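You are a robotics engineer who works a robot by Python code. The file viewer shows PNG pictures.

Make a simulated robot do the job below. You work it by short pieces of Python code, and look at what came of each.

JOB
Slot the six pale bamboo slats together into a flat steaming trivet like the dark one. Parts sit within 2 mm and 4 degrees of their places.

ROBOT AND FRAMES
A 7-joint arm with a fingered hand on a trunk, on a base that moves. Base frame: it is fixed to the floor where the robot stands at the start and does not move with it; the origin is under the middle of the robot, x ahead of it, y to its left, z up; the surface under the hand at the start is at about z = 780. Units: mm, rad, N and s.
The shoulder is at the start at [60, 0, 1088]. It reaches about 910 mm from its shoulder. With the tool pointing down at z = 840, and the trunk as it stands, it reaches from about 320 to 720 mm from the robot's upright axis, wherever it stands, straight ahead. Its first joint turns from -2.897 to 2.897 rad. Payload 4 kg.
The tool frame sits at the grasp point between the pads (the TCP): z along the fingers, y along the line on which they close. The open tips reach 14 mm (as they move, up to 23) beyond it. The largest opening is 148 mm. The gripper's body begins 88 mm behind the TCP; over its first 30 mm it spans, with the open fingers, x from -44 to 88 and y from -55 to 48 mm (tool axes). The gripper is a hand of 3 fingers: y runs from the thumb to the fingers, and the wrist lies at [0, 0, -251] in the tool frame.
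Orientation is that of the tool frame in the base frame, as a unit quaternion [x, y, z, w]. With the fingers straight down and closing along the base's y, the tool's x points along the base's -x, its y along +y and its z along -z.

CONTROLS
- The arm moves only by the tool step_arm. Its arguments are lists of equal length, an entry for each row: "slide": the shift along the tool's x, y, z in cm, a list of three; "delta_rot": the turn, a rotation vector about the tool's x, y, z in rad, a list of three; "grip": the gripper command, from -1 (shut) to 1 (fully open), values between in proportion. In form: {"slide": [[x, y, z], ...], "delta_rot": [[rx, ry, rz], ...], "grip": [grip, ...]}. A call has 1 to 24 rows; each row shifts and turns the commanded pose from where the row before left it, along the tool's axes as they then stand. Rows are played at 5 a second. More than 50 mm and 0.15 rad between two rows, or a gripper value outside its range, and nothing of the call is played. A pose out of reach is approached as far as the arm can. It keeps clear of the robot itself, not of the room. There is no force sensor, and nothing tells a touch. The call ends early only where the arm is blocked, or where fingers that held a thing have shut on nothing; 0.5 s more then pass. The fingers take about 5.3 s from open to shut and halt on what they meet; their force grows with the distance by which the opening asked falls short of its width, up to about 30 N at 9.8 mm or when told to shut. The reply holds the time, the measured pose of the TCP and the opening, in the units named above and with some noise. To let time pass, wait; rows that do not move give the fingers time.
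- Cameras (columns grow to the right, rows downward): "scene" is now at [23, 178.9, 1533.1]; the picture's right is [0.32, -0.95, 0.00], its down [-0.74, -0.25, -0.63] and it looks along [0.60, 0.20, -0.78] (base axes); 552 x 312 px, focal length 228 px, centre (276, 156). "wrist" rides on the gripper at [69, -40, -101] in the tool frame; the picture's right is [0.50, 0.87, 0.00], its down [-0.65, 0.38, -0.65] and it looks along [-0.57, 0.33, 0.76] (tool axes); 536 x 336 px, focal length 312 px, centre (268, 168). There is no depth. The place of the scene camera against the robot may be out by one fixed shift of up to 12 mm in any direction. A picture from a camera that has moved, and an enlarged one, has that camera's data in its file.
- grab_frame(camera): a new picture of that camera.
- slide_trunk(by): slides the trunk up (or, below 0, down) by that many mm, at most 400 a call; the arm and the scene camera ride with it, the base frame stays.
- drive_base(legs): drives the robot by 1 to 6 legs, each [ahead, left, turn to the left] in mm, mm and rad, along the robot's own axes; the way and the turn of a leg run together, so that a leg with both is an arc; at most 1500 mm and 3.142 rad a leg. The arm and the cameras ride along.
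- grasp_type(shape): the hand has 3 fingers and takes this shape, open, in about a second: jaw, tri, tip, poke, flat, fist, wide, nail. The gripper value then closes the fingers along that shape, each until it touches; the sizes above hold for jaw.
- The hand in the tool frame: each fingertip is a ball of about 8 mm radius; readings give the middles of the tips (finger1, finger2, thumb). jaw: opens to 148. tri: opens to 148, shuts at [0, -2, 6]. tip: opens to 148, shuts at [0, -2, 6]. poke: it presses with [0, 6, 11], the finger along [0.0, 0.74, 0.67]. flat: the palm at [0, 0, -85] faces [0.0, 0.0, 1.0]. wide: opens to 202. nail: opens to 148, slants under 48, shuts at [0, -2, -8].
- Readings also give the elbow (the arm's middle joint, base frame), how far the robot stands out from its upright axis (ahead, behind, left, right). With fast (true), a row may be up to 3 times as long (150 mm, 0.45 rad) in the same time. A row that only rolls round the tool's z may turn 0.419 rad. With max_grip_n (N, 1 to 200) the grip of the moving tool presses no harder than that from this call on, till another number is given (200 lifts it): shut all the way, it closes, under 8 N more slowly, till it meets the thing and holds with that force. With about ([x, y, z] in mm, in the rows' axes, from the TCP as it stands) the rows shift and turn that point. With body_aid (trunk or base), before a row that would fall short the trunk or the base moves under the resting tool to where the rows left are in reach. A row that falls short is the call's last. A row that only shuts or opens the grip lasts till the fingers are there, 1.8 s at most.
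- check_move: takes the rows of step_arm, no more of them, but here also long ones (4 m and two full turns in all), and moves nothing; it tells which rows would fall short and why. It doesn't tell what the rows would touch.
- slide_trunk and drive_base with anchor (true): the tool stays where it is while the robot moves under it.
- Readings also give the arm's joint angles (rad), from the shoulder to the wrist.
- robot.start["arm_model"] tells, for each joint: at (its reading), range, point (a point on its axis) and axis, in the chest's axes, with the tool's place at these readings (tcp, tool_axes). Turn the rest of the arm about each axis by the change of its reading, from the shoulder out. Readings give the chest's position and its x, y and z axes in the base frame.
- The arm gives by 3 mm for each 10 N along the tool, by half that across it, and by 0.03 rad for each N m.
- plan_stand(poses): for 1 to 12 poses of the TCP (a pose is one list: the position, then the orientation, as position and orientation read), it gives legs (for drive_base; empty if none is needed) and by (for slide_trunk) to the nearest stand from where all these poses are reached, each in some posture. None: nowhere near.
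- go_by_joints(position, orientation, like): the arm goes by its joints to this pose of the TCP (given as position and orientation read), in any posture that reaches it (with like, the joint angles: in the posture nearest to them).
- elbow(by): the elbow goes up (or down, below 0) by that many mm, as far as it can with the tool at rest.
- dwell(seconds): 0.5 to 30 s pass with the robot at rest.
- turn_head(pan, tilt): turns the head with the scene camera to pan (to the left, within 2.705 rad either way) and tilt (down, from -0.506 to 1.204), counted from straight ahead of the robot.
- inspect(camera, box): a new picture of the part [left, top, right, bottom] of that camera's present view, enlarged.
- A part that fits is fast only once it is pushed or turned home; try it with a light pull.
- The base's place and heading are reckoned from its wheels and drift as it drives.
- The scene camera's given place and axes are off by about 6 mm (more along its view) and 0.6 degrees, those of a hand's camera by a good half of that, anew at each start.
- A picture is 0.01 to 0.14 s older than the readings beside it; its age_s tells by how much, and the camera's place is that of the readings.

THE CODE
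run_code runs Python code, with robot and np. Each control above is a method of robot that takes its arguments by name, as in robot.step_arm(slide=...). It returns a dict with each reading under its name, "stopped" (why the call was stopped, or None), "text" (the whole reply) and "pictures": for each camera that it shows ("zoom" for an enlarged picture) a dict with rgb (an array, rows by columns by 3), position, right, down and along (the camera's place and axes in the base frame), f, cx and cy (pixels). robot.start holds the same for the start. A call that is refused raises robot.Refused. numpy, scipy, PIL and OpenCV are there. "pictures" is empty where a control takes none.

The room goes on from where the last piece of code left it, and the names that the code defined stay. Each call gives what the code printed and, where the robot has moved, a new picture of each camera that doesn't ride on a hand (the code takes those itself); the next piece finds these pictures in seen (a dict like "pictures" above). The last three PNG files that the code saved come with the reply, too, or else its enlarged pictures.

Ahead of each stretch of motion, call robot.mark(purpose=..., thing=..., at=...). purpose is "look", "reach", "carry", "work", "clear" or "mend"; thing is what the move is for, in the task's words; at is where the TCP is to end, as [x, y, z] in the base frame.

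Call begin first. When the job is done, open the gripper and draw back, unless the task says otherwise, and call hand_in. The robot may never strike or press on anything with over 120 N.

Request:
begin()

```text
The code runs in /workdir/runs/start0.
time_s: 0.0
position: [392.2, 50.2, 1092.6]
orientation: [0.0, 1.0, -0.001, 0.001]
opening: 148.1
shape: jaw
fingertips: [[70.5, 40.9, 6.0], [-71.2, 40.6, 5.7], [0.1, -82.6, 6.0]]
joint angles: [-0.089, -0.045, 0.059, 1.983, 0.0, 1.204, -1.422]
elbow: [81.7, 4.7, 1426.7]
trunk travel left (down, up): [-523.0, 67.0]
robot x, y, heading: [0.8, -0.7, 0.001]
stands out: [476.0, 285.0, 342.0, 261.0]
chest position: [0.3, 0.6, 1087.7]
chest axes: [[1.0, 0.0, 0.0], [0.0, 1.0, -0.0001], [0.0, 0.0001, 1.0]]
head pan, tilt: [0.325, 0.887]
at 0 s; pictures: scene
```

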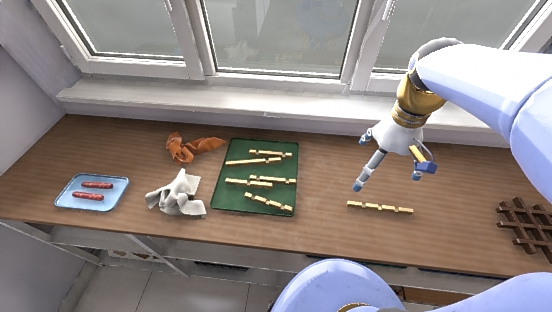

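```python
print(robot.start.keys())
print(robot.start['arm_model'])
print({k:(v if k!='rgb' else v.shape) for k,v in robot.start['pictures']['scene'].items()})
a=robot.inspect(camera='scene',box=[205,130,305,222])
b=robot.inspect(camera='scene',box=[335,180,427,232])
c=robot.inspect(camera='scene',box=[460,185,552,277])
print(a['text'])
print({k:(v if k!='rgb' else v.shape) for k,v in a['pictures']['zoom'].items()})
```

```text
dict_keys(['stopped', 'text', 'time_s', 'position', 'orientation', 'opening', 'shape', 'fingertips', 'joint angles', 'elbow', 'trunk travel left (down, up)', 'robot x, y, heading', 'stands out', 'chest position', 'chest axes', 'head pan, tilt', 'pictures', 'arm_model'])
{'at': [-0.08901, -0.04485, 0.05969, 1.98182, 0.0, 1.20393, -1.42209], 'range': [[-2.86234, 2.86234], [-1.46608, 2.05949], [-2.56563, 2.56563], [0.03491, 2.56563], [-2.86234, 2.86234], [-2.00713, 2.00713], [-3.00197, 3.00197]], 'point': [[60.0, -0.1, -161.7], [60.0, -0.1, 0.2], [55.5, -0.5, 101.1], [81.0, 4.0, 338.1], [189.5, 20.2, 335.1], [392.6, 50.4, 256.3], [392.7, 50.2, 186.3]], 'axis': [[0.0, 0.0001, -1.0], [-0.0889, 0.996, 0.0001], [-0.0446, -0.0041, 0.999], [-0.148, 0.989, -0.0026], [0.9235, 0.1373, -0.3582], [-0.148, 0.989, -0.0025], [0.0009, -0.0024, -1.0]], 'slides': [False, False, False, False, False, False, False], 'tcp': [392.8, 49.8, 5.7], 'tool_axes': [[-1.0, 0.0002, -0.0009], [0.0002, 1.0, -0.0024], [0.0009, -0.0024, -1.0]]}
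{'position': array([  23. ,  178.9, 1533.1]), 'right': array([ 3.184e-01, -9.479e-01,  1.000e-04]), 'down': array([-0.7351, -0.247 , -0.6314]), 'along': array([ 0.5986,  0.201 , -0.7755]), 'f': 228.3, 'cx': 276.0, 'cy': 156.0, 'age_s': 0.104, 'rgb': (312, 552, 3)}
3.39 times; it has an f, cx and cy of its own
{'position': array([  23. ,  178.9, 1533.1]), 'right': array([ 3.184e-01, -9.479e-01,  1.000e-04]), 'down': array([-0.7351, -0.247 , -0.6314]), 'along': array([ 0.5986,  0.201 , -0.7755]), 'f': 774.2, 'cx': 347.2, 'cy': 88.2, 'age_s': 0.104, 'rgb': (312, 552, 3)}
at 0 s; pictures: 002_zoom.png, 003_zoom.png, 004_zoom.png
```

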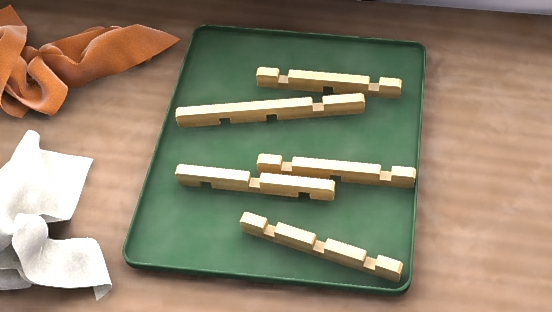

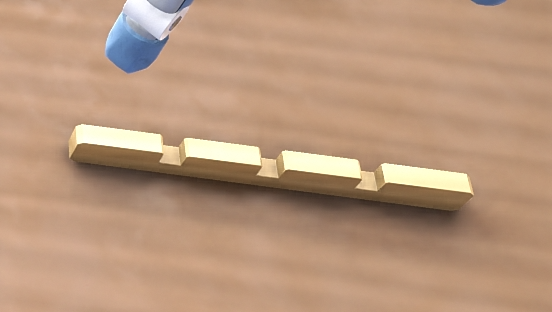

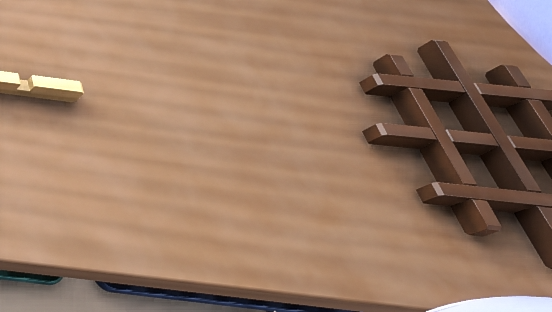

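```python
from PIL import Image
import cv2
def save(p,name,s=2):
    im=Image.fromarray(p['rgb'] if isinstance(p,dict) else p)
    im=im.resize((int(im.width*s),int(im.height*s)),Image.BICUBIC); im.save(name)
def zoom(cam,box):
    return robot.inspect(camera=cam,box=box)['pictures']['zoom']
Z1=zoom('scene',[213,132,305,184]); save(Z1,'z1.png')
Z2=zoom('scene',[213,166,305,218]); save(Z2,'z2.png')
w=robot.grab_frame(camera='wrist')['pictures']['wrist']; save(w,'w.png')
print({k:(v if k!='rgb' else v.shape) for k,v in w.items()})
```

```text
{'position': array([ 324.5,    9. , 1192.2]), 'right': array([-0.4992,  0.8665, -0.002 ]), 'down': array([0.6549, 0.3787, 0.654 ]), 'along': array([ 0.5674,  0.3252, -0.7565]), 'f': 311.9, 'cx': 268.0, 'cy': 168.0, 'age_s': 0.112, 'rgb': (336, 536, 3)}
at 0 s; pictures: z1.png, z2.png, w.png
```

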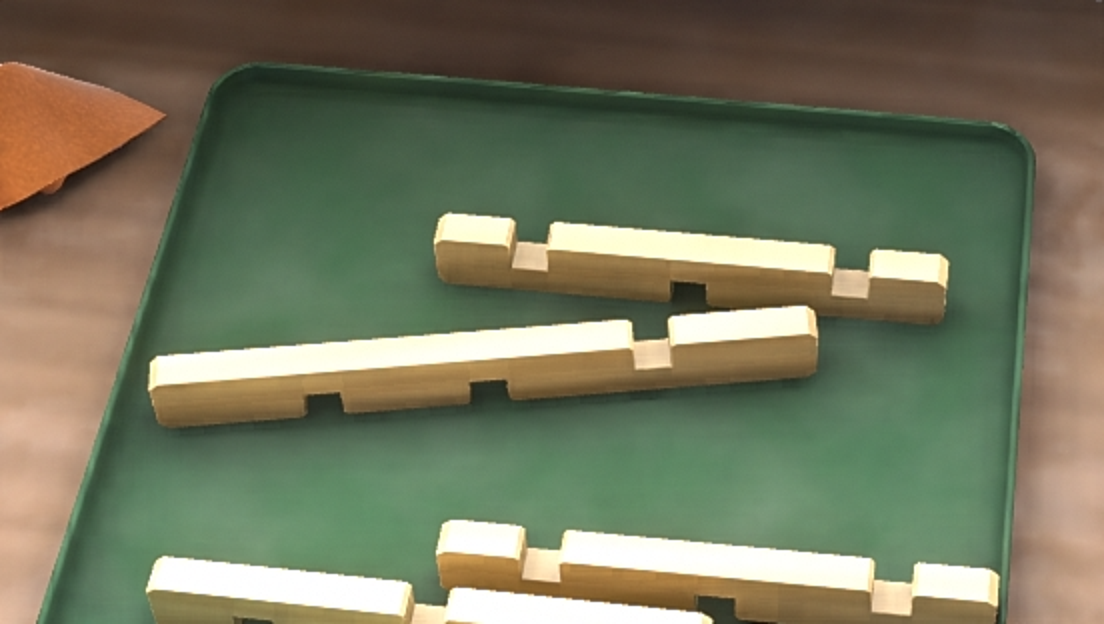

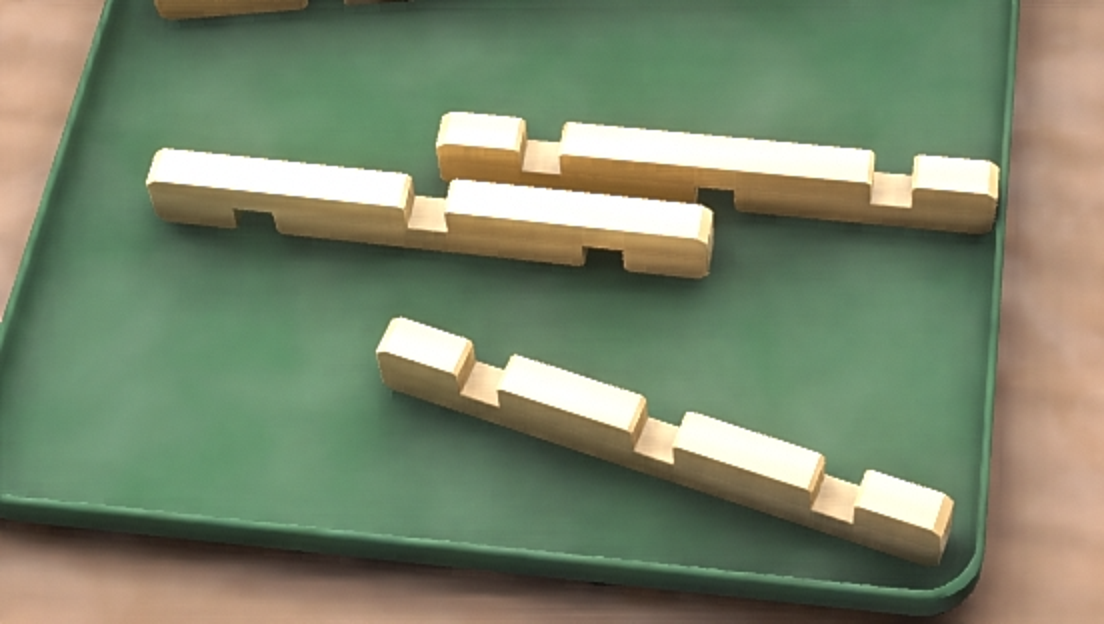

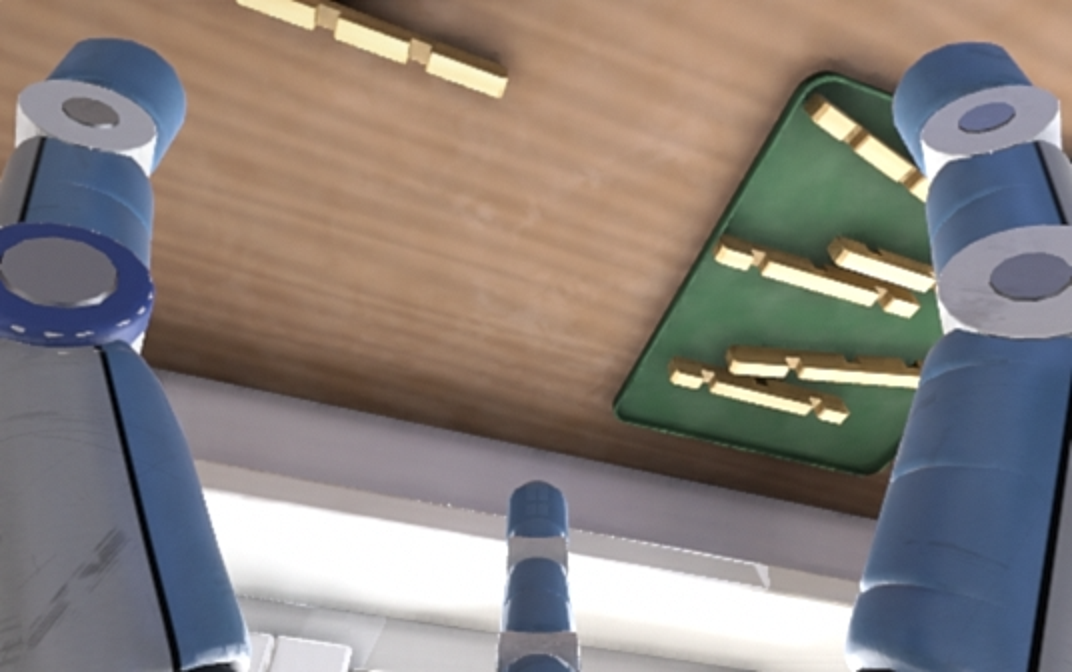

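```python
np.set_printoptions(precision=2,suppress=True,linewidth=160)
def ray(p,u,v):
    d=p['along']+p['right']*(u-p['cx'])/p['f']+p['down']*(v-p['cy'])/p['f']
    return d/np.linalg.norm(d)
def onz(p,u,v,z):
    d=ray(p,u,v); return p['position']+d*(z-p['position'][2])/d[2]
def proj(p,X):
    X=np.asarray(X,float)-p['position']
    zz=X@p['along']
    return np.stack([p['cx']+p['f']*(X@p['right'])/zz,p['cy']+p['f']*(X@p['down'])/zz],-1)
S0=robot.start['pictures']['scene']
for uv in [(0,217),(150,233),(300,252),(500,277),(70,114),(300,134),(500,150)]:
    print(uv,onz(S0,*uv,780))
Z0=zoom('scene',[335,180,427,232]); save(Z0,'z0.png')
W0=zoom('wrist',[110,0,270,100]); save(W0,'w0.png')
W1=zoom('wrist',[320,110,480,220]); save(W1,'w1.png')
W2=zoom('wrist',[380,30,480,110])
Wfull0=w
for p in (Z0,Z1,Z2,W0,W1): print(p['f'],p['cx'],p['cy'],p['rgb'].shape,p['position'])
```

```text
(0, 217) [  36.77 1200.46  780.  ]
(150, 233) [156.28 667.13 780.  ]
(300, 252) [256.65 177.08 780.  ]
(500, 277) [ 376.74 -404.53  780.  ]
(70, 114) [ 532.96 1437.15  780.  ]
(300, 134) [763.73 310.79 780.  ]
(500, 150) [ 946.32 -538.22  780.  ]
1369.8 -354.0 -144.0 (312, 552, 3) [  23.   178.9 1533.1]
1369.8 378.0 144.0 (312, 552, 3) [  23.   178.9 1533.1]
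1369.8 378.0 -60.0 (312, 552, 3) [  23.   178.9 1533.1]
1045.0 529.3 562.8 (336, 536, 3) [ 324.5    9.  1192.2]
952.8 -135.2 177.2 (336, 536, 3) [ 324.5    9.  1192.2]
at 0 s; pictures: z0.png, w0.png, w1.png
```

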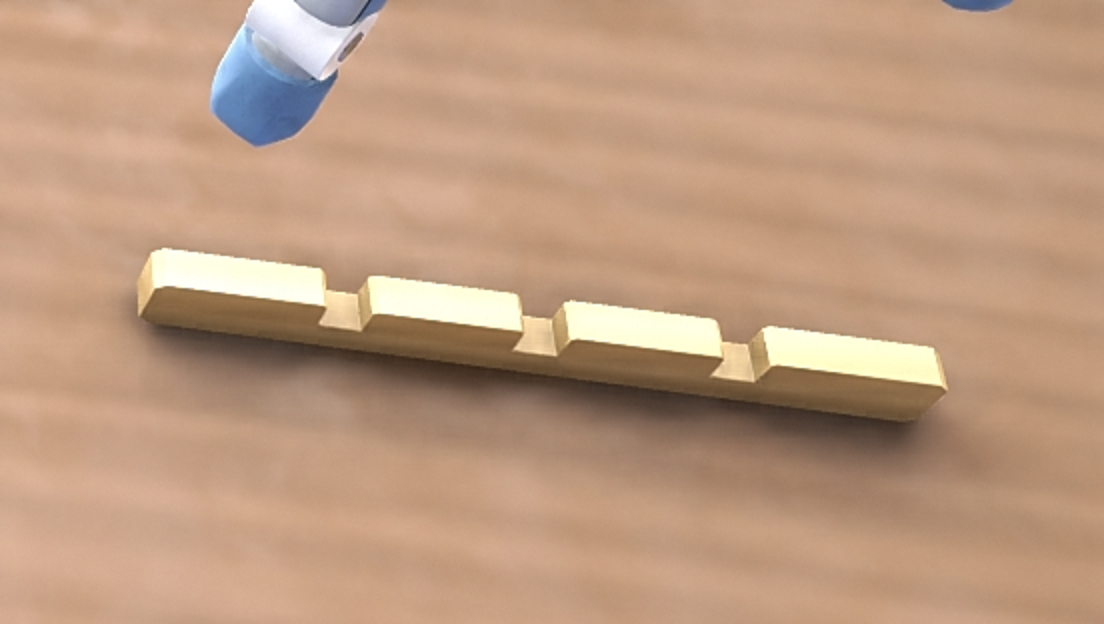

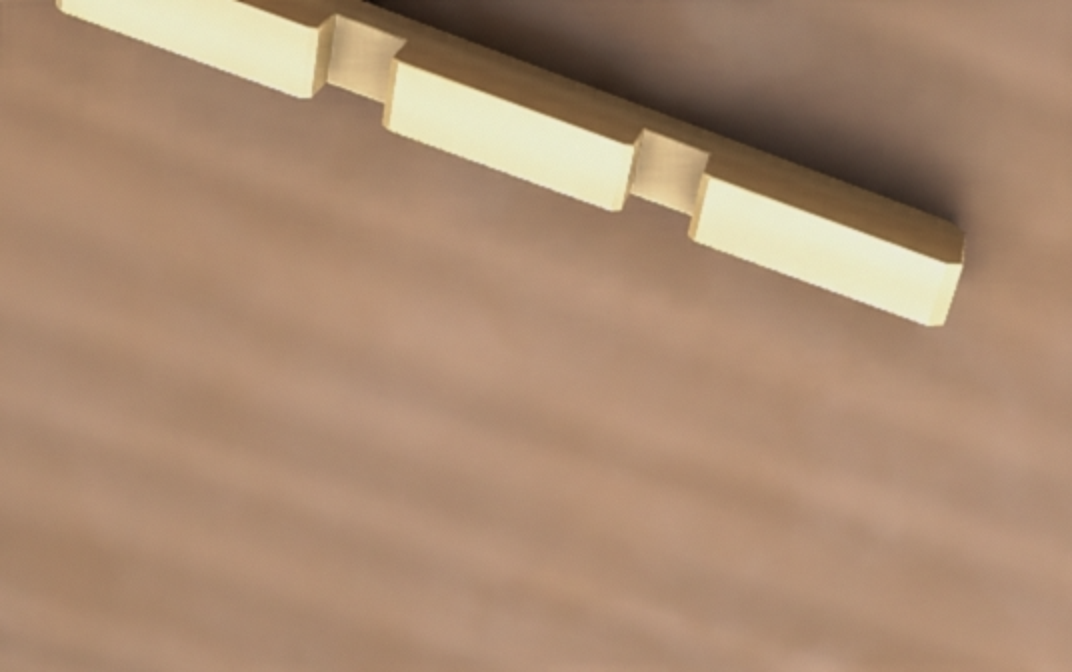

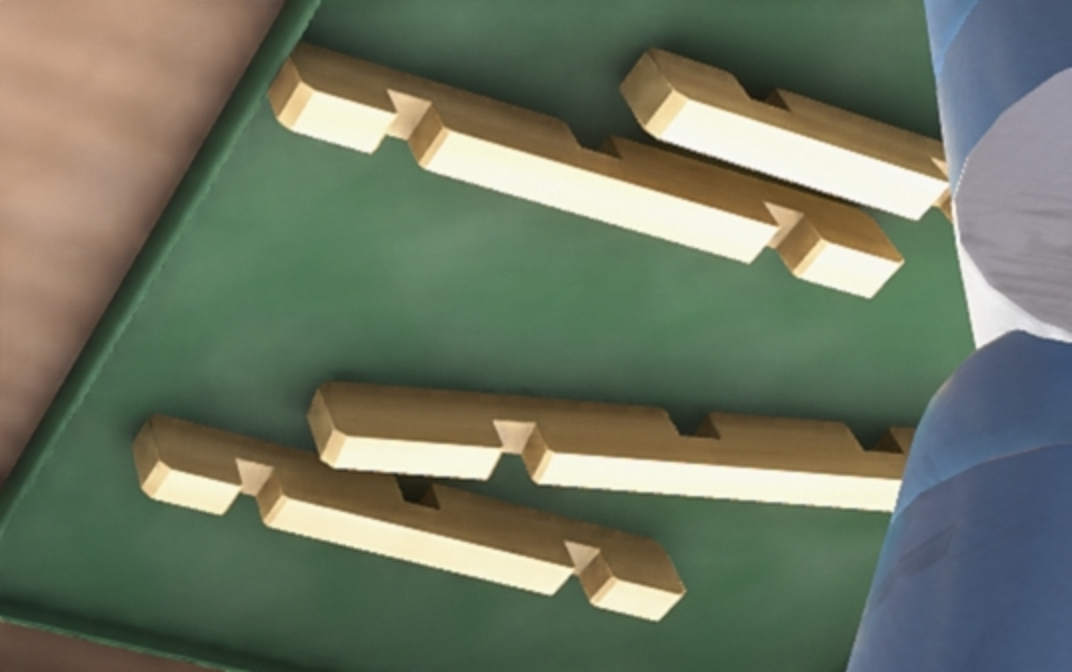

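```python
from scipy.optimize import least_squares
from scipy.spatial.transform import Rotation as Rot
# feature: (slat, kind, k, side_s, side_t)  t=+1 near (robot side)
def feat(D,L,kind,k,ss,st):
    W,H,p,n,ce,cn=D['W'],D['H'],D['p'],D['n'],D['ce'],D['cn']
    if kind=='floor': return [k*p+ss*n/2,st*W/2,H/2]
    if kind=='top': return [ss*(L/2-ce),st*W/2,H]
    if kind=='bot': return [ss*(L/2-ce),st*W/2,0]
    if kind=='ntop': return [k*p+ss*(n/2+cn),st*W/2,H]
    if kind=='nbot': return [k*p+ss*(n/2+cn),st*W/2,0]
obs=[]
def O(pic,cam,sl,kind,k,ss,st,u,v): obs.append((pic,cam,sl,kind,k,ss,st,u/2,v/2))
for a in [('floor',1,1,1,319,323),('floor',1,-1,1,361,331),('floor',1,-1,-1,358,294),('floor',0,1,1,514,348),('floor',0,-1,1,556,356),('floor',0,-1,-1,552,319),('floor',-1,1,1,711,374),('floor',-1,-1,1,755,381),('floor',-1,-1,-1,749,344),('top',0,1,1,154,286),('top',0,1,-1,162,249),('top',0,-1,1,941,387),('top',0,-1,-1,933,347),('bot',0,-1,1,908,421),('bot',0,1,1,152,322)]: O(Z0,'s','L',*a)
for a in [('floor',0,-1,1,335,14),('floor',0,1,1,407,39),('floor',0,-1,-1,326,81),('floor',1,-1,1,644,129),('floor',1,1,1,709,153),('floor',1,-1,-1,629,192),('top',0,1,1,948,263),('top',0,1,-1,929,325)]: O(W0,'w','L',*a)
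for a in [('floor',1,1,1,511,267),('floor',1,-1,1,547,270),('floor',-1,1,1,831,295),('floor',-1,-1,1,868,298),('floor',0,1,1,670,281),('floor',0,-1,1,706,284),('top',0,1,-1,447,213),('top',0,1,1,441,238),('top',0,-1,-1,942,254),('top',0,-1,1,942,281),('bot',0,-1,1,938,323),('bot',0,1,1,446,281)]: O(Z1,'s','A',*a)
for a in [('floor',1,1,1,305,395),('floor',1,-1,1,342,393),('floor',0,1,1,470,382),('floor',0,-1,1,507,380),('floor',-1,1,1,634,370),('floor',-1,-1,1,670,367),('top',0,1,-1,156,356),('top',0,1,1,155,386),('top',0,-1,-1,808,306),('top',0,-1,1,812,335),('bot',0,-1,1,810,376),('bot',0,1,1,168,427)]: O(Z1,'s','B',*a)
for a in [('floor',1,1,1,522,171),('floor',1,-1,1,560,174),('floor',-1,1,1,870,204),('floor',-1,-1,1,911,207),('floor',0,1,1,697,187),('floor',0,-1,1,735,190),('top',0,1,-1,450,112),('top',0,1,1,444,143),('top',0,-1,-1,992,161),('top',0,-1,1,992,193),('bot',0,-1,1,986,232)]: O(Z2,'s','C',*a)
for a in [('floor',1,1,1,234,209),('floor',1,-1,1,273,213),('floor',0,1,1,407,228),('floor',0,-1,1,446,232),('floor',-1,1,1,584,247),('floor',-1,-1,1,623,251),('top',0,1,-1,163,149),('top',0,1,1,153,181),('top',0,-1,-1,706,205),('top',0,-1,1,702,239),('bot',0,-1,1,702,277),('bot',0,1,1,162,221)]: O(Z2,'s','D',*a)
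for a in [('floor',1,1,1,459,393),('floor',1,-1,1,497,406),('floor',0,1,1,633,451),('floor',0,-1,1,672,464),('floor',-1,1,1,812,509),('floor',-1,-1,1,852,523),('top',0,1,-1,401,317),('top',0,1,1,383,350),('top',0,-1,-1,947,494),('top',0,-1,1,935,531),('bot',0,-1,1,932,564),('bot',0,1,1,388,387)]: O(Z2,'s','E',*a)
for a in [('floor',-1,-1,1,386,89),('floor',-1,1,1,432,102),('floor',1,-1,1,764,201),('floor',1,1,1,803,213),('top',0,1,1,903,262),('top',0,1,-1,871,298),('top',0,-1,1,314,90),('top',0,-1,-1,291,130)]: O(W1,'w','C',*a)
for a in [('floor',-1,-1,1,235,459),('floor',-1,1,1,274,467),('floor',1,-1,1,564,540),('floor',1,1,1,599,549),('top',0,1,1,684,593),('top',0,1,-1,659,620),('top',0,-1,1,171,469),('top',0,-1,-1,153,498)]: O(W1,'w','A',*a)
for a in [('floor',-1,-1,1,492,420),('floor',-1,1,1,535,422),('top',0,-1,1,348,437),('top',0,-1,-1,334,468)]: O(W1,'w','B',*a)
for a in [('top',0,-1,1,689,100),('top',0,-1,-1,659,138)]: O(W1,'w','D',*a)
names='LABCDE'
def unpack(x):
    D=dict(W=x[0],H=x[1],p=x[2],n=x[3],ce=2.5,cn=1.2,Ls=x[4],Ll=x[5]); zt,zy=x[6],x[7]
    P={s:x[8+3*i:11+3*i] for i,s in enumerate(names)}
    return D,zt,zy,P,x[26:32],x[32:38]
def camfix(p,c):
    R=Rot.from_rotvec(c[3:]).as_matrix(); q=dict(p)
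    q['position']=p['position']+c[:3]
    for k in ('right','down','along'): q[k]=R@p[k]
    return q
def res(x):
    D,zt,zy,P,cs,cw=unpack(x); r=[]
    for pic,cam,sl,kind,k,ss,st,u,v in obs:
        L=D['Ll'] if sl in 'LB' else D['Ls']
        X=Rot.from_euler('z',P[sl][2]).apply(feat(D,L,kind,k,ss,st))+[P[sl][0],P[sl][1],zt if sl=='L' else zy]
        r+=list((proj(camfix(pic,cs if cam=='s' else cw),X)-[u,v])/0.6)
    r+=list(cs[:3]/7)+list(cs[3:]/0.008)+list(cw[:3]/3)+list(cw[3:]/0.006)+[(zt-780)/5]
    return np.array(r)
x0=[12,20,55,12.5,175,220,780,783]+[400,-50,1.77]+[600,380,1.8]+[550,420,2]+[480,330,1.8]+[430,400,1.8]+[380,300,1.6]+[0]*12
sol=least_squares(res,x0,x_scale='jac')
D,zt,zy,P,cs,cw=unpack(sol.x)
print(D,zt,zy); print({k:(v[:2],round(np.degrees(v[2]),1)) for k,v in P.items()}); print(cs[:3],np.degrees(cs[3:]),cw[:3],np.degrees(cw[3:])); print(np.sqrt(np.mean(sol.fun**2)))
```

```text
{'W': np.float64(11.845139484294245), 'H': np.float64(23.04332973095097), 'p': np.float64(55.06465668169843), 'n': np.float64(12.327112706703984), 'ce': 2.5, 'cn': 1.2, 'Ls': np.float64(175.43370708483374), 'Ll': np.float64(220.15744049665594)} 777.2564999818633 786.1656776763307
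{'L': (array([471.32, -46.5 ]), np.float64(99.8)), 'A': (array([574.62, 390.18]), np.float64(101.9)), 'B': (array([513.87, 440.82]), np.float64(113.8)), 'C': (array([457.93, 340.68]), np.float64(102.0)), 'D': (array([416.08, 420.51]), np.float64(101.2)), 'E': (array([365.33, 326.94]), np.float64(88.5))}
[-3.75 -1.38 -9.63] [ 0.29  0.37 -0.23] [0.69 0.25 2.76] [0.24 0.34 0.08]
1.0943890113668961
at 0 s; pictures: none, as the robot has not moved
```

```python
H1=zoom('scene',[335,110,455,200]); save(H1,'h1.png',2.5)
H2=zoom('scene',[470,190,552,268]); save(H2,'h2.png',2.5)
H3=zoom('wrist',[190,225,350,336]); save(H3,'h3.png')
```

```text
at 0 s; pictures: h1.png, h2.png, h3.png
```

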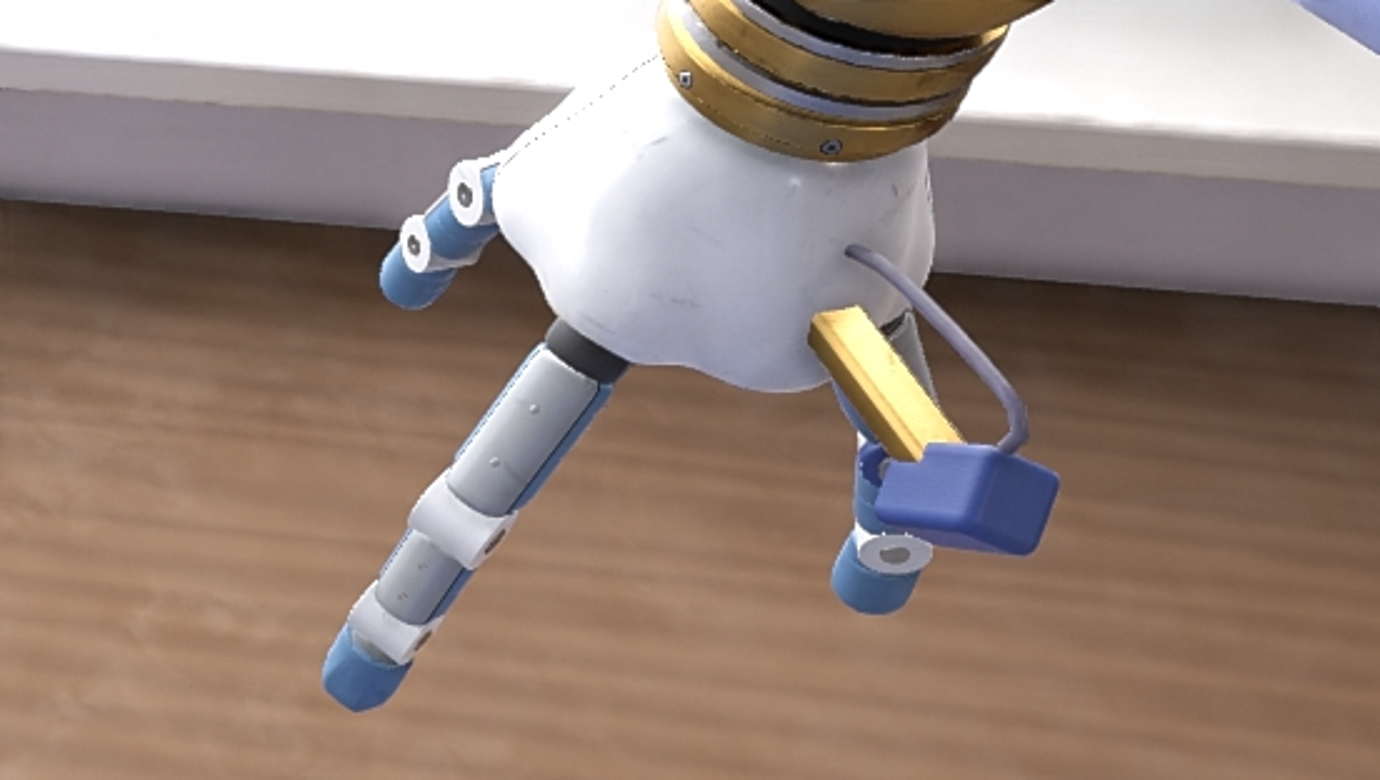

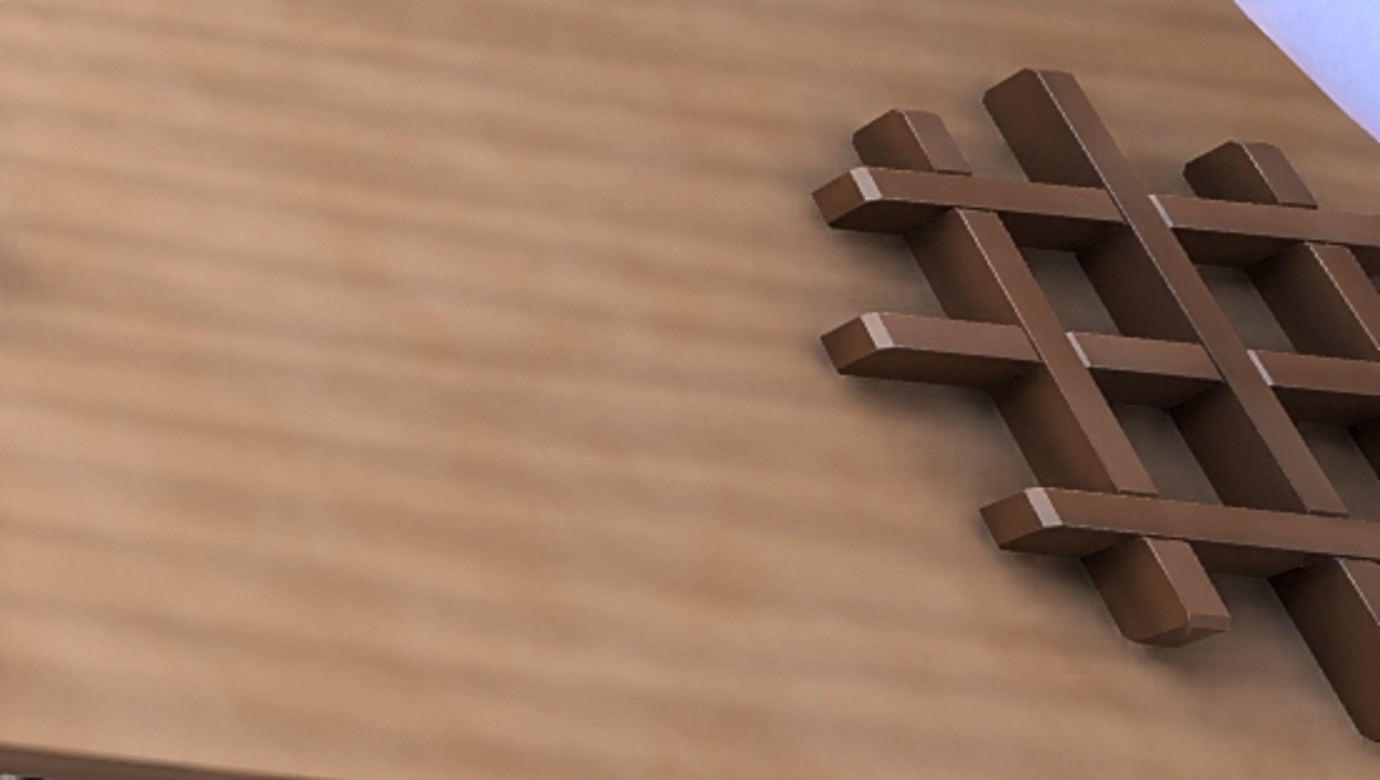

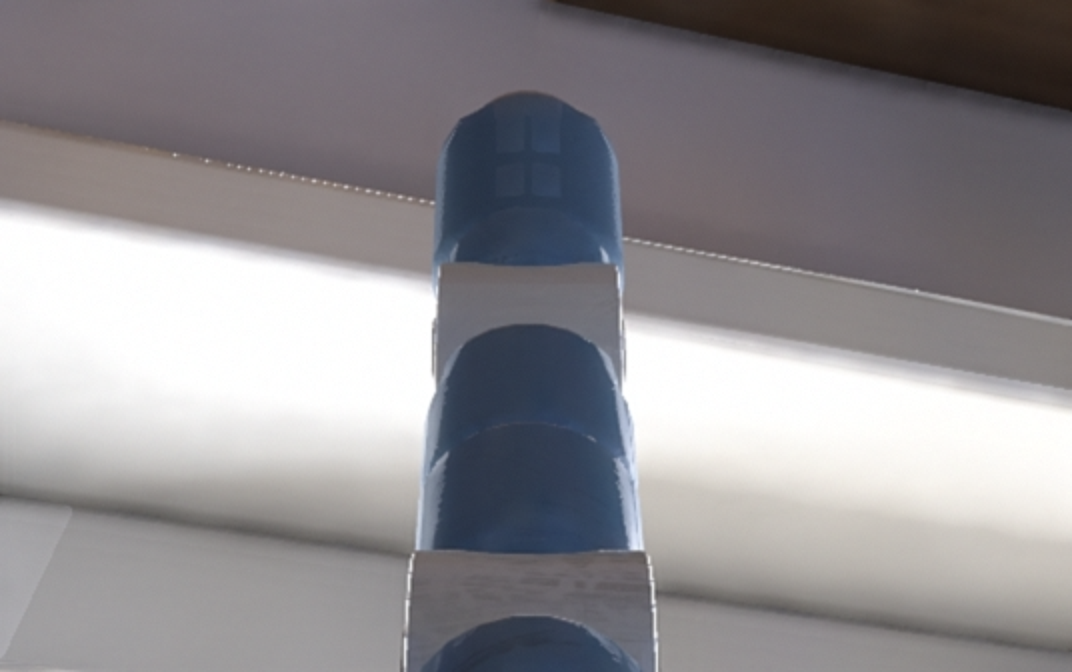

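```python
def Rdown(xdeg):
    a=np.radians(xdeg); x=np.array([np.cos(a),np.sin(a),0]); z=np.array([0,0,-1.]); 
    return Rot.from_matrix(np.stack([x,np.cross(z,x),z],1))
def e2(deg): a=np.radians(deg); return np.array([np.cos(a),np.sin(a),0])
def Rhor(zdeg,roll=0):
    z=e2(zdeg); x=np.array([0,0,1.])
    return Rot.from_matrix(np.stack([x,np.cross(z,x),z],1))*Rot.from_euler('z',roll,degrees=True)
AM=robot.start['arm_model']
def fk(q,full=False):
    R=np.eye(3); t=np.zeros(3); pts=[]
    for i in range(7):
        p=np.array(AM['point'][i]); a=np.array(AM['axis'][i]); a=a/np.linalg.norm(a)
        pts.append(R@p+t)
        Ri=Rot.from_rotvec(a*(q[i]-AM['at'][i])).as_matrix()
        t=R@(p-Ri@p)+t; R=R@Ri
    T=np.array(AM['tool_axes']).T
    return (R@np.array(AM['tcp'])+t, Rot.from_matrix(R@T))+((pts,) if full else ())
def ik(p,R,q0,chest):
    lo,hi=np.array(AM['range']).T
    def f(q):
        a,b=fk(q); return np.r_[(a+chest-p),(b*R.inv()).as_rotvec()*300,(q-q0)*1.0]
    s=least_squares(f,np.clip(q0,lo+1e-3,hi-1e-3),bounds=(lo,hi)); return s.x,np.linalg.norm(s.fun[:6])
nC=e2(11.6); uC=e2(101.6)
def pose(p,R): return [float(v) for v in list(p)+list(R.as_quat())]
ps=[pose([568,421.5,810],Rdown(-78)),pose([568,421.5,900],Rdown(-78)),pose([512,-95,800],Rdown(189.8)),pose([365,327,810],Rdown(88.5))]
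print(robot.plan_stand(poses=ps))
for lat in (-330,-400,-480):
    pe=nC*250+uC*lat+[0,0,790]
    print(lat,pe,robot.plan_stand(poses=ps+[pose(pe,Rhor(11.6,0)),pose(pe,Rhor(11.6,180)),pose(pe-nC*60,Rhor(11.6,0)),pose(pe+nC*80+[0,0,10],Rdown(11.6))])['text'])
for uv in [(497,203),(497,222),(211,209),(295,216),(299,141),(229,138),(146,200),(205,215)]: print(uv,onz(camfix(S0,cs),*uv,785), onz(camfix(S0,cs),*uv,785)@nC, onz(camfix(S0,cs),*uv,785)@uC)
E1=zoom('scene',[150,200,400,312]); save(E1,'e1.png')
E2=zoom('scene',[370,230,552,312]); save(E2,'e2.png')
```

```text
{'stopped': None, 'text': 'legs: [[0.0, 225.0, 0.0]]\nby: 0.0', 'legs': [[0.0, 225.0, 0.0]], 'by': 0.0, 'pictures': {}}
-330 [ 311.25 -272.99  790.  ] legs: [[0.0, 150.0, 0.0]]
by: -100.0
-400 [ 325.32 -341.56  790.  ] legs: [[0.0, 75.0, 0.0], [0.0, 0.0, 0.262]]
by: -100.0
-480 [ 341.41 -419.93  790.  ] legs: [[0.0, 75.0, 0.0], [0.0, 0.0, 0.262]]
by: -100.0
(497, 203) [ 622.21 -441.03  785.  ] 520.8190282156746 -557.1300598385365
(497, 222) [ 542.54 -422.9   785.  ] 446.4251258662757 -523.3551690818215
(211, 209) [285.85 511.4  785.  ] 382.8433233589135 443.4811939164813
(295, 216) [352.5  224.72 785.  ] 390.486909389677 149.24627762068408
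(299, 141) [694.51 300.44 785.  ] 740.7365640457251 154.65514181998785
(229, 138) [616.07 600.83 785.  ] 724.3010182387593 464.68269920170115
(146, 200) [244.   752.04 785.  ] 390.2333382464132 687.6219653728599
(205, 215) [259.4  520.25 785.  ] 358.7122773406911 457.46095992388877
at 0 s; pictures: scene, e1.png, e2.png
```

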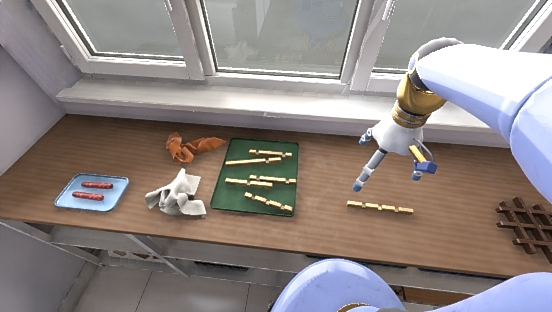

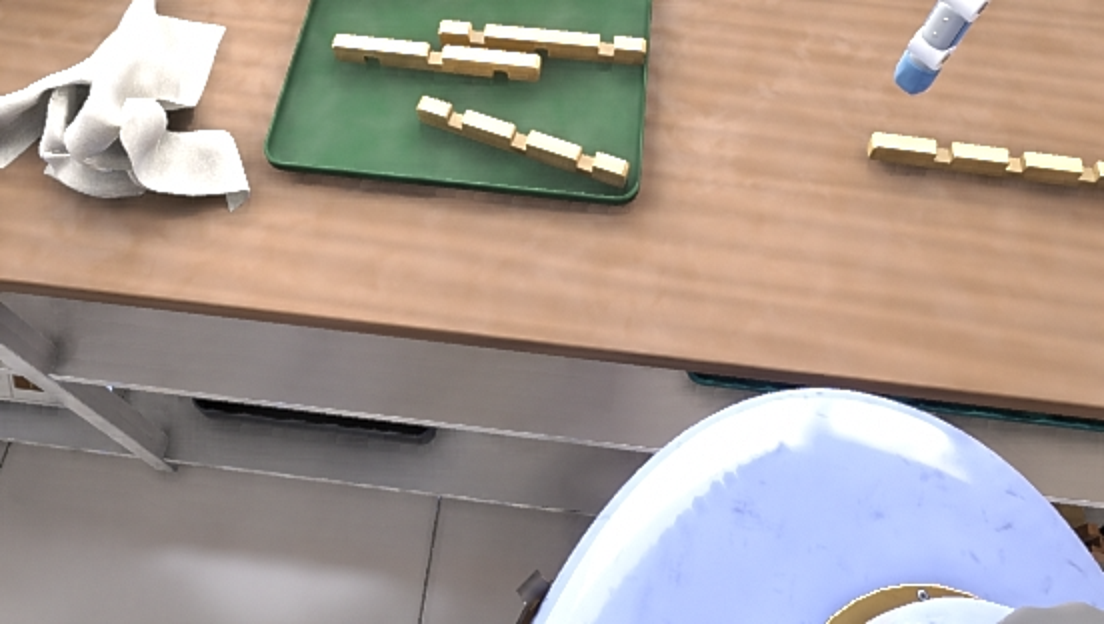

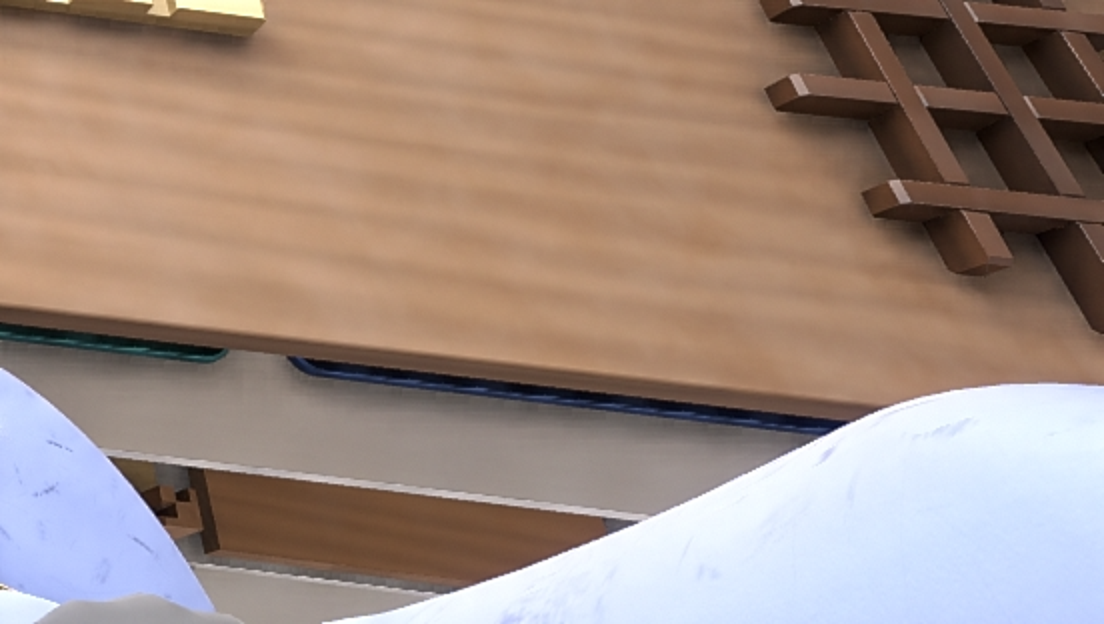

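```python
from scipy.spatial.transform import Slerp
CMD={'p':np.array([392.5,50.0,1093.0]),'R':Rot.from_quat([0,1,0,0]),'g':1.0}
LAST={}
def G(op): return float(np.clip(op/74.0-1,-1,1))
def path_rows(path):
    p,R=CMD['p'].copy(),CMD['R']; sl,dr,gr=[],[],[]
    for (p2,R2,g) in path:
        sl.append([float(v) for v in R.inv().apply(p2-p)/10]); dr.append([float(v) for v in (R.inv()*R2).as_rotvec()]); gr.append(float(g)); p,R=p2,R2
    return dict(slide=sl,delta_rot=dr,grip=gr)
def seg(p0,R0,p1,R1,g,step=45,rstep=0.14,n=None):
    p0=np.array(p0,float);p1=np.array(p1,float)
    rv=(R0.inv()*R1).as_rotvec()
    n=n or max(1,int(np.ceil(np.linalg.norm(p1-p0)/step)),int(np.ceil(np.linalg.norm(rv)/rstep)))
    return [(p0+(p1-p0)*i/n,R0*Rot.from_rotvec(rv*i/n),g) for i in range(1,n+1)]
def show(r):
    for k in ('stopped','time_s','position','opening','fingertips','joint angles','chest position'): print(k,r.get(k))
    print('err',np.array(r['position'])-CMD['p'],np.degrees((Rot.from_quat(r['orientation'])*CMD['R'].inv()).as_rotvec()))
def play(path,**kw):
    for i in range(0,len(path),24):
        ch=path[i:i+24]
        r=robot.step_arm(**path_rows(ch),**kw)
        CMD['p'],CMD['R'],CMD['g']=ch[-1][0].copy(),ch[-1][1],ch[-1][2]
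        LAST.update(r)
        if r['stopped']: print(r['text']); break
    show(r); return r
def grasp_xy(c,xdeg,sx,yoff):
    # c slat centre, tool x along xdeg, TCP at sx along tool x from the centre; slat's mid-plane at tool y=yoff
    R=Rdown(xdeg); return np.array([c[0],c[1],0])+R.apply([sx,-yoff,0])
hov=grasp_xy(P['A'],-78.1,-32,-6)+[0,0,872]
robot.mark(purpose='reach',thing='first cross slat (far one on the tray)',at=[float(hov[0]),float(hov[1]),808.0])
r=robot.drive_base(legs=[[-38,176,0]]); print(r['text'])
CMD['p']=np.array(r['position']); CMD['R']=Rot.from_quat(r['orientation'])
path=seg(CMD['p'],CMD['R'],hov,Rdown(-78.1),G(33))
print(len(path)); print(robot.check_move(**path_rows(path))['text'])
```

```text
time_s: 1.8
position: [353.5, 228.4, 1092.7]
orientation: [0.001, 1.0, -0.002, 0.002]
opening: 148.1
shape: jaw
fingertips: [[70.5, 40.9, 6.0], [-71.2, 40.6, 5.7], [0.1, -82.6, 6.0]]
joint angles: [-0.089, -0.045, 0.059, 1.983, 0.0, 1.204, -1.421]
elbow: [43.7, 180.5, 1425.7]
trunk travel left (down, up): [-523.0, 67.0]
robot x, y, heading: [-37.3, 178.3, -0.002]
stands out: [476.0, 325.0, 342.0, 305.0]
chest position: [-39.3, 179.2, 1087.3]
chest axes: [[1.0, -0.0011, -0.0001], [0.0011, 1.0, -0.0005], [0.0001, 0.0005, 1.0]]
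head pan, tilt: [0.325, 0.887]
13
every row is in reach
fingertips at the last pose, as now bent (base frame): [[536.0, 342.0, 866.0], [506.0, 481.0, 866.0], [641.0, 437.0, 866.0]]
at 2 s; pictures: scene
```

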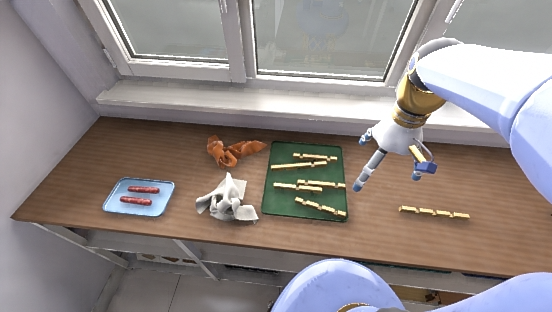

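```python
from scipy.ndimage import map_coordinates, gaussian_filter
def mosaic(cam,k=3,box=None):
    Wd,Hd=(536,336) if cam=='wrist' else (552,312)
    f0=311.9 if cam=='wrist' else 228.3
    box=box or [0,0,Wd,Hd]
    tw,th=Wd//k,Hd//k
    nx=int(np.ceil((box[2]-box[0])/tw)); ny=int(np.ceil((box[3]-box[1])/th))
    out=np.zeros((ny*th*k,nx*tw*k,3),np.uint8); ms=[]
    x0=min(box[0],Wd-nx*tw); y0=min(box[1],Hd-ny*th)
    for j in range(ny):
        for i in range(nx):
            z=zoom(cam,[x0+i*tw,y0+j*th,x0+(i+1)*tw,y0+(j+1)*th]); out[j*Hd:(j+1)*Hd,i*Wd:(i+1)*Wd]=z['rgb']; ms.append(z)
    q={kk:np.mean([m[kk] for m in ms],0) for kk in ('position','right','down','along')}
    q.update(rgb=out,f=ms[0]['f'],cx=ms[0]['cx'],cy=ms[0]['cy'],cam=cam,sd=np.std([m['position'] for m in ms],0))
    q['tips']=np.array(LAST.get('fingertips',robot.start['fingertips']))
    return q
Mw1=mosaic('wrist',4); Ms1=mosaic('scene',6,[262,130,480,230]); print(Mw1['sd'],Mw1['position'],Ms1['sd'],Ms1['position'])
r=play(path)
Mw2=mosaic('wrist',4)
save(Mw1,'a.png',0.5); save(Mw2,'b.png',0.6)
```

```text
[0. 0. 0.] [ 284.1  188.5 1192.8] [0. 0. 0.] [ -16.1  358.  1533. ]
stopped None
time_s 4.9
position [559.4, 418.0, 870.5]
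opening 31.9
fingertips [[20.9, 11.7, 5.9], [-20.8, 12.8, 5.8], [0.1, -23.9, 6.5]]
joint angles [-0.227, 0.976, 0.368, 1.161, -0.349, 1.068, -2.742]
chest position [-38.6, 177.5, 1087.7]
err [-2.75 -2.26 -1.5 ] [-0.36  0.29  0.44]
at 5 s; pictures: scene, a.png, b.png
```

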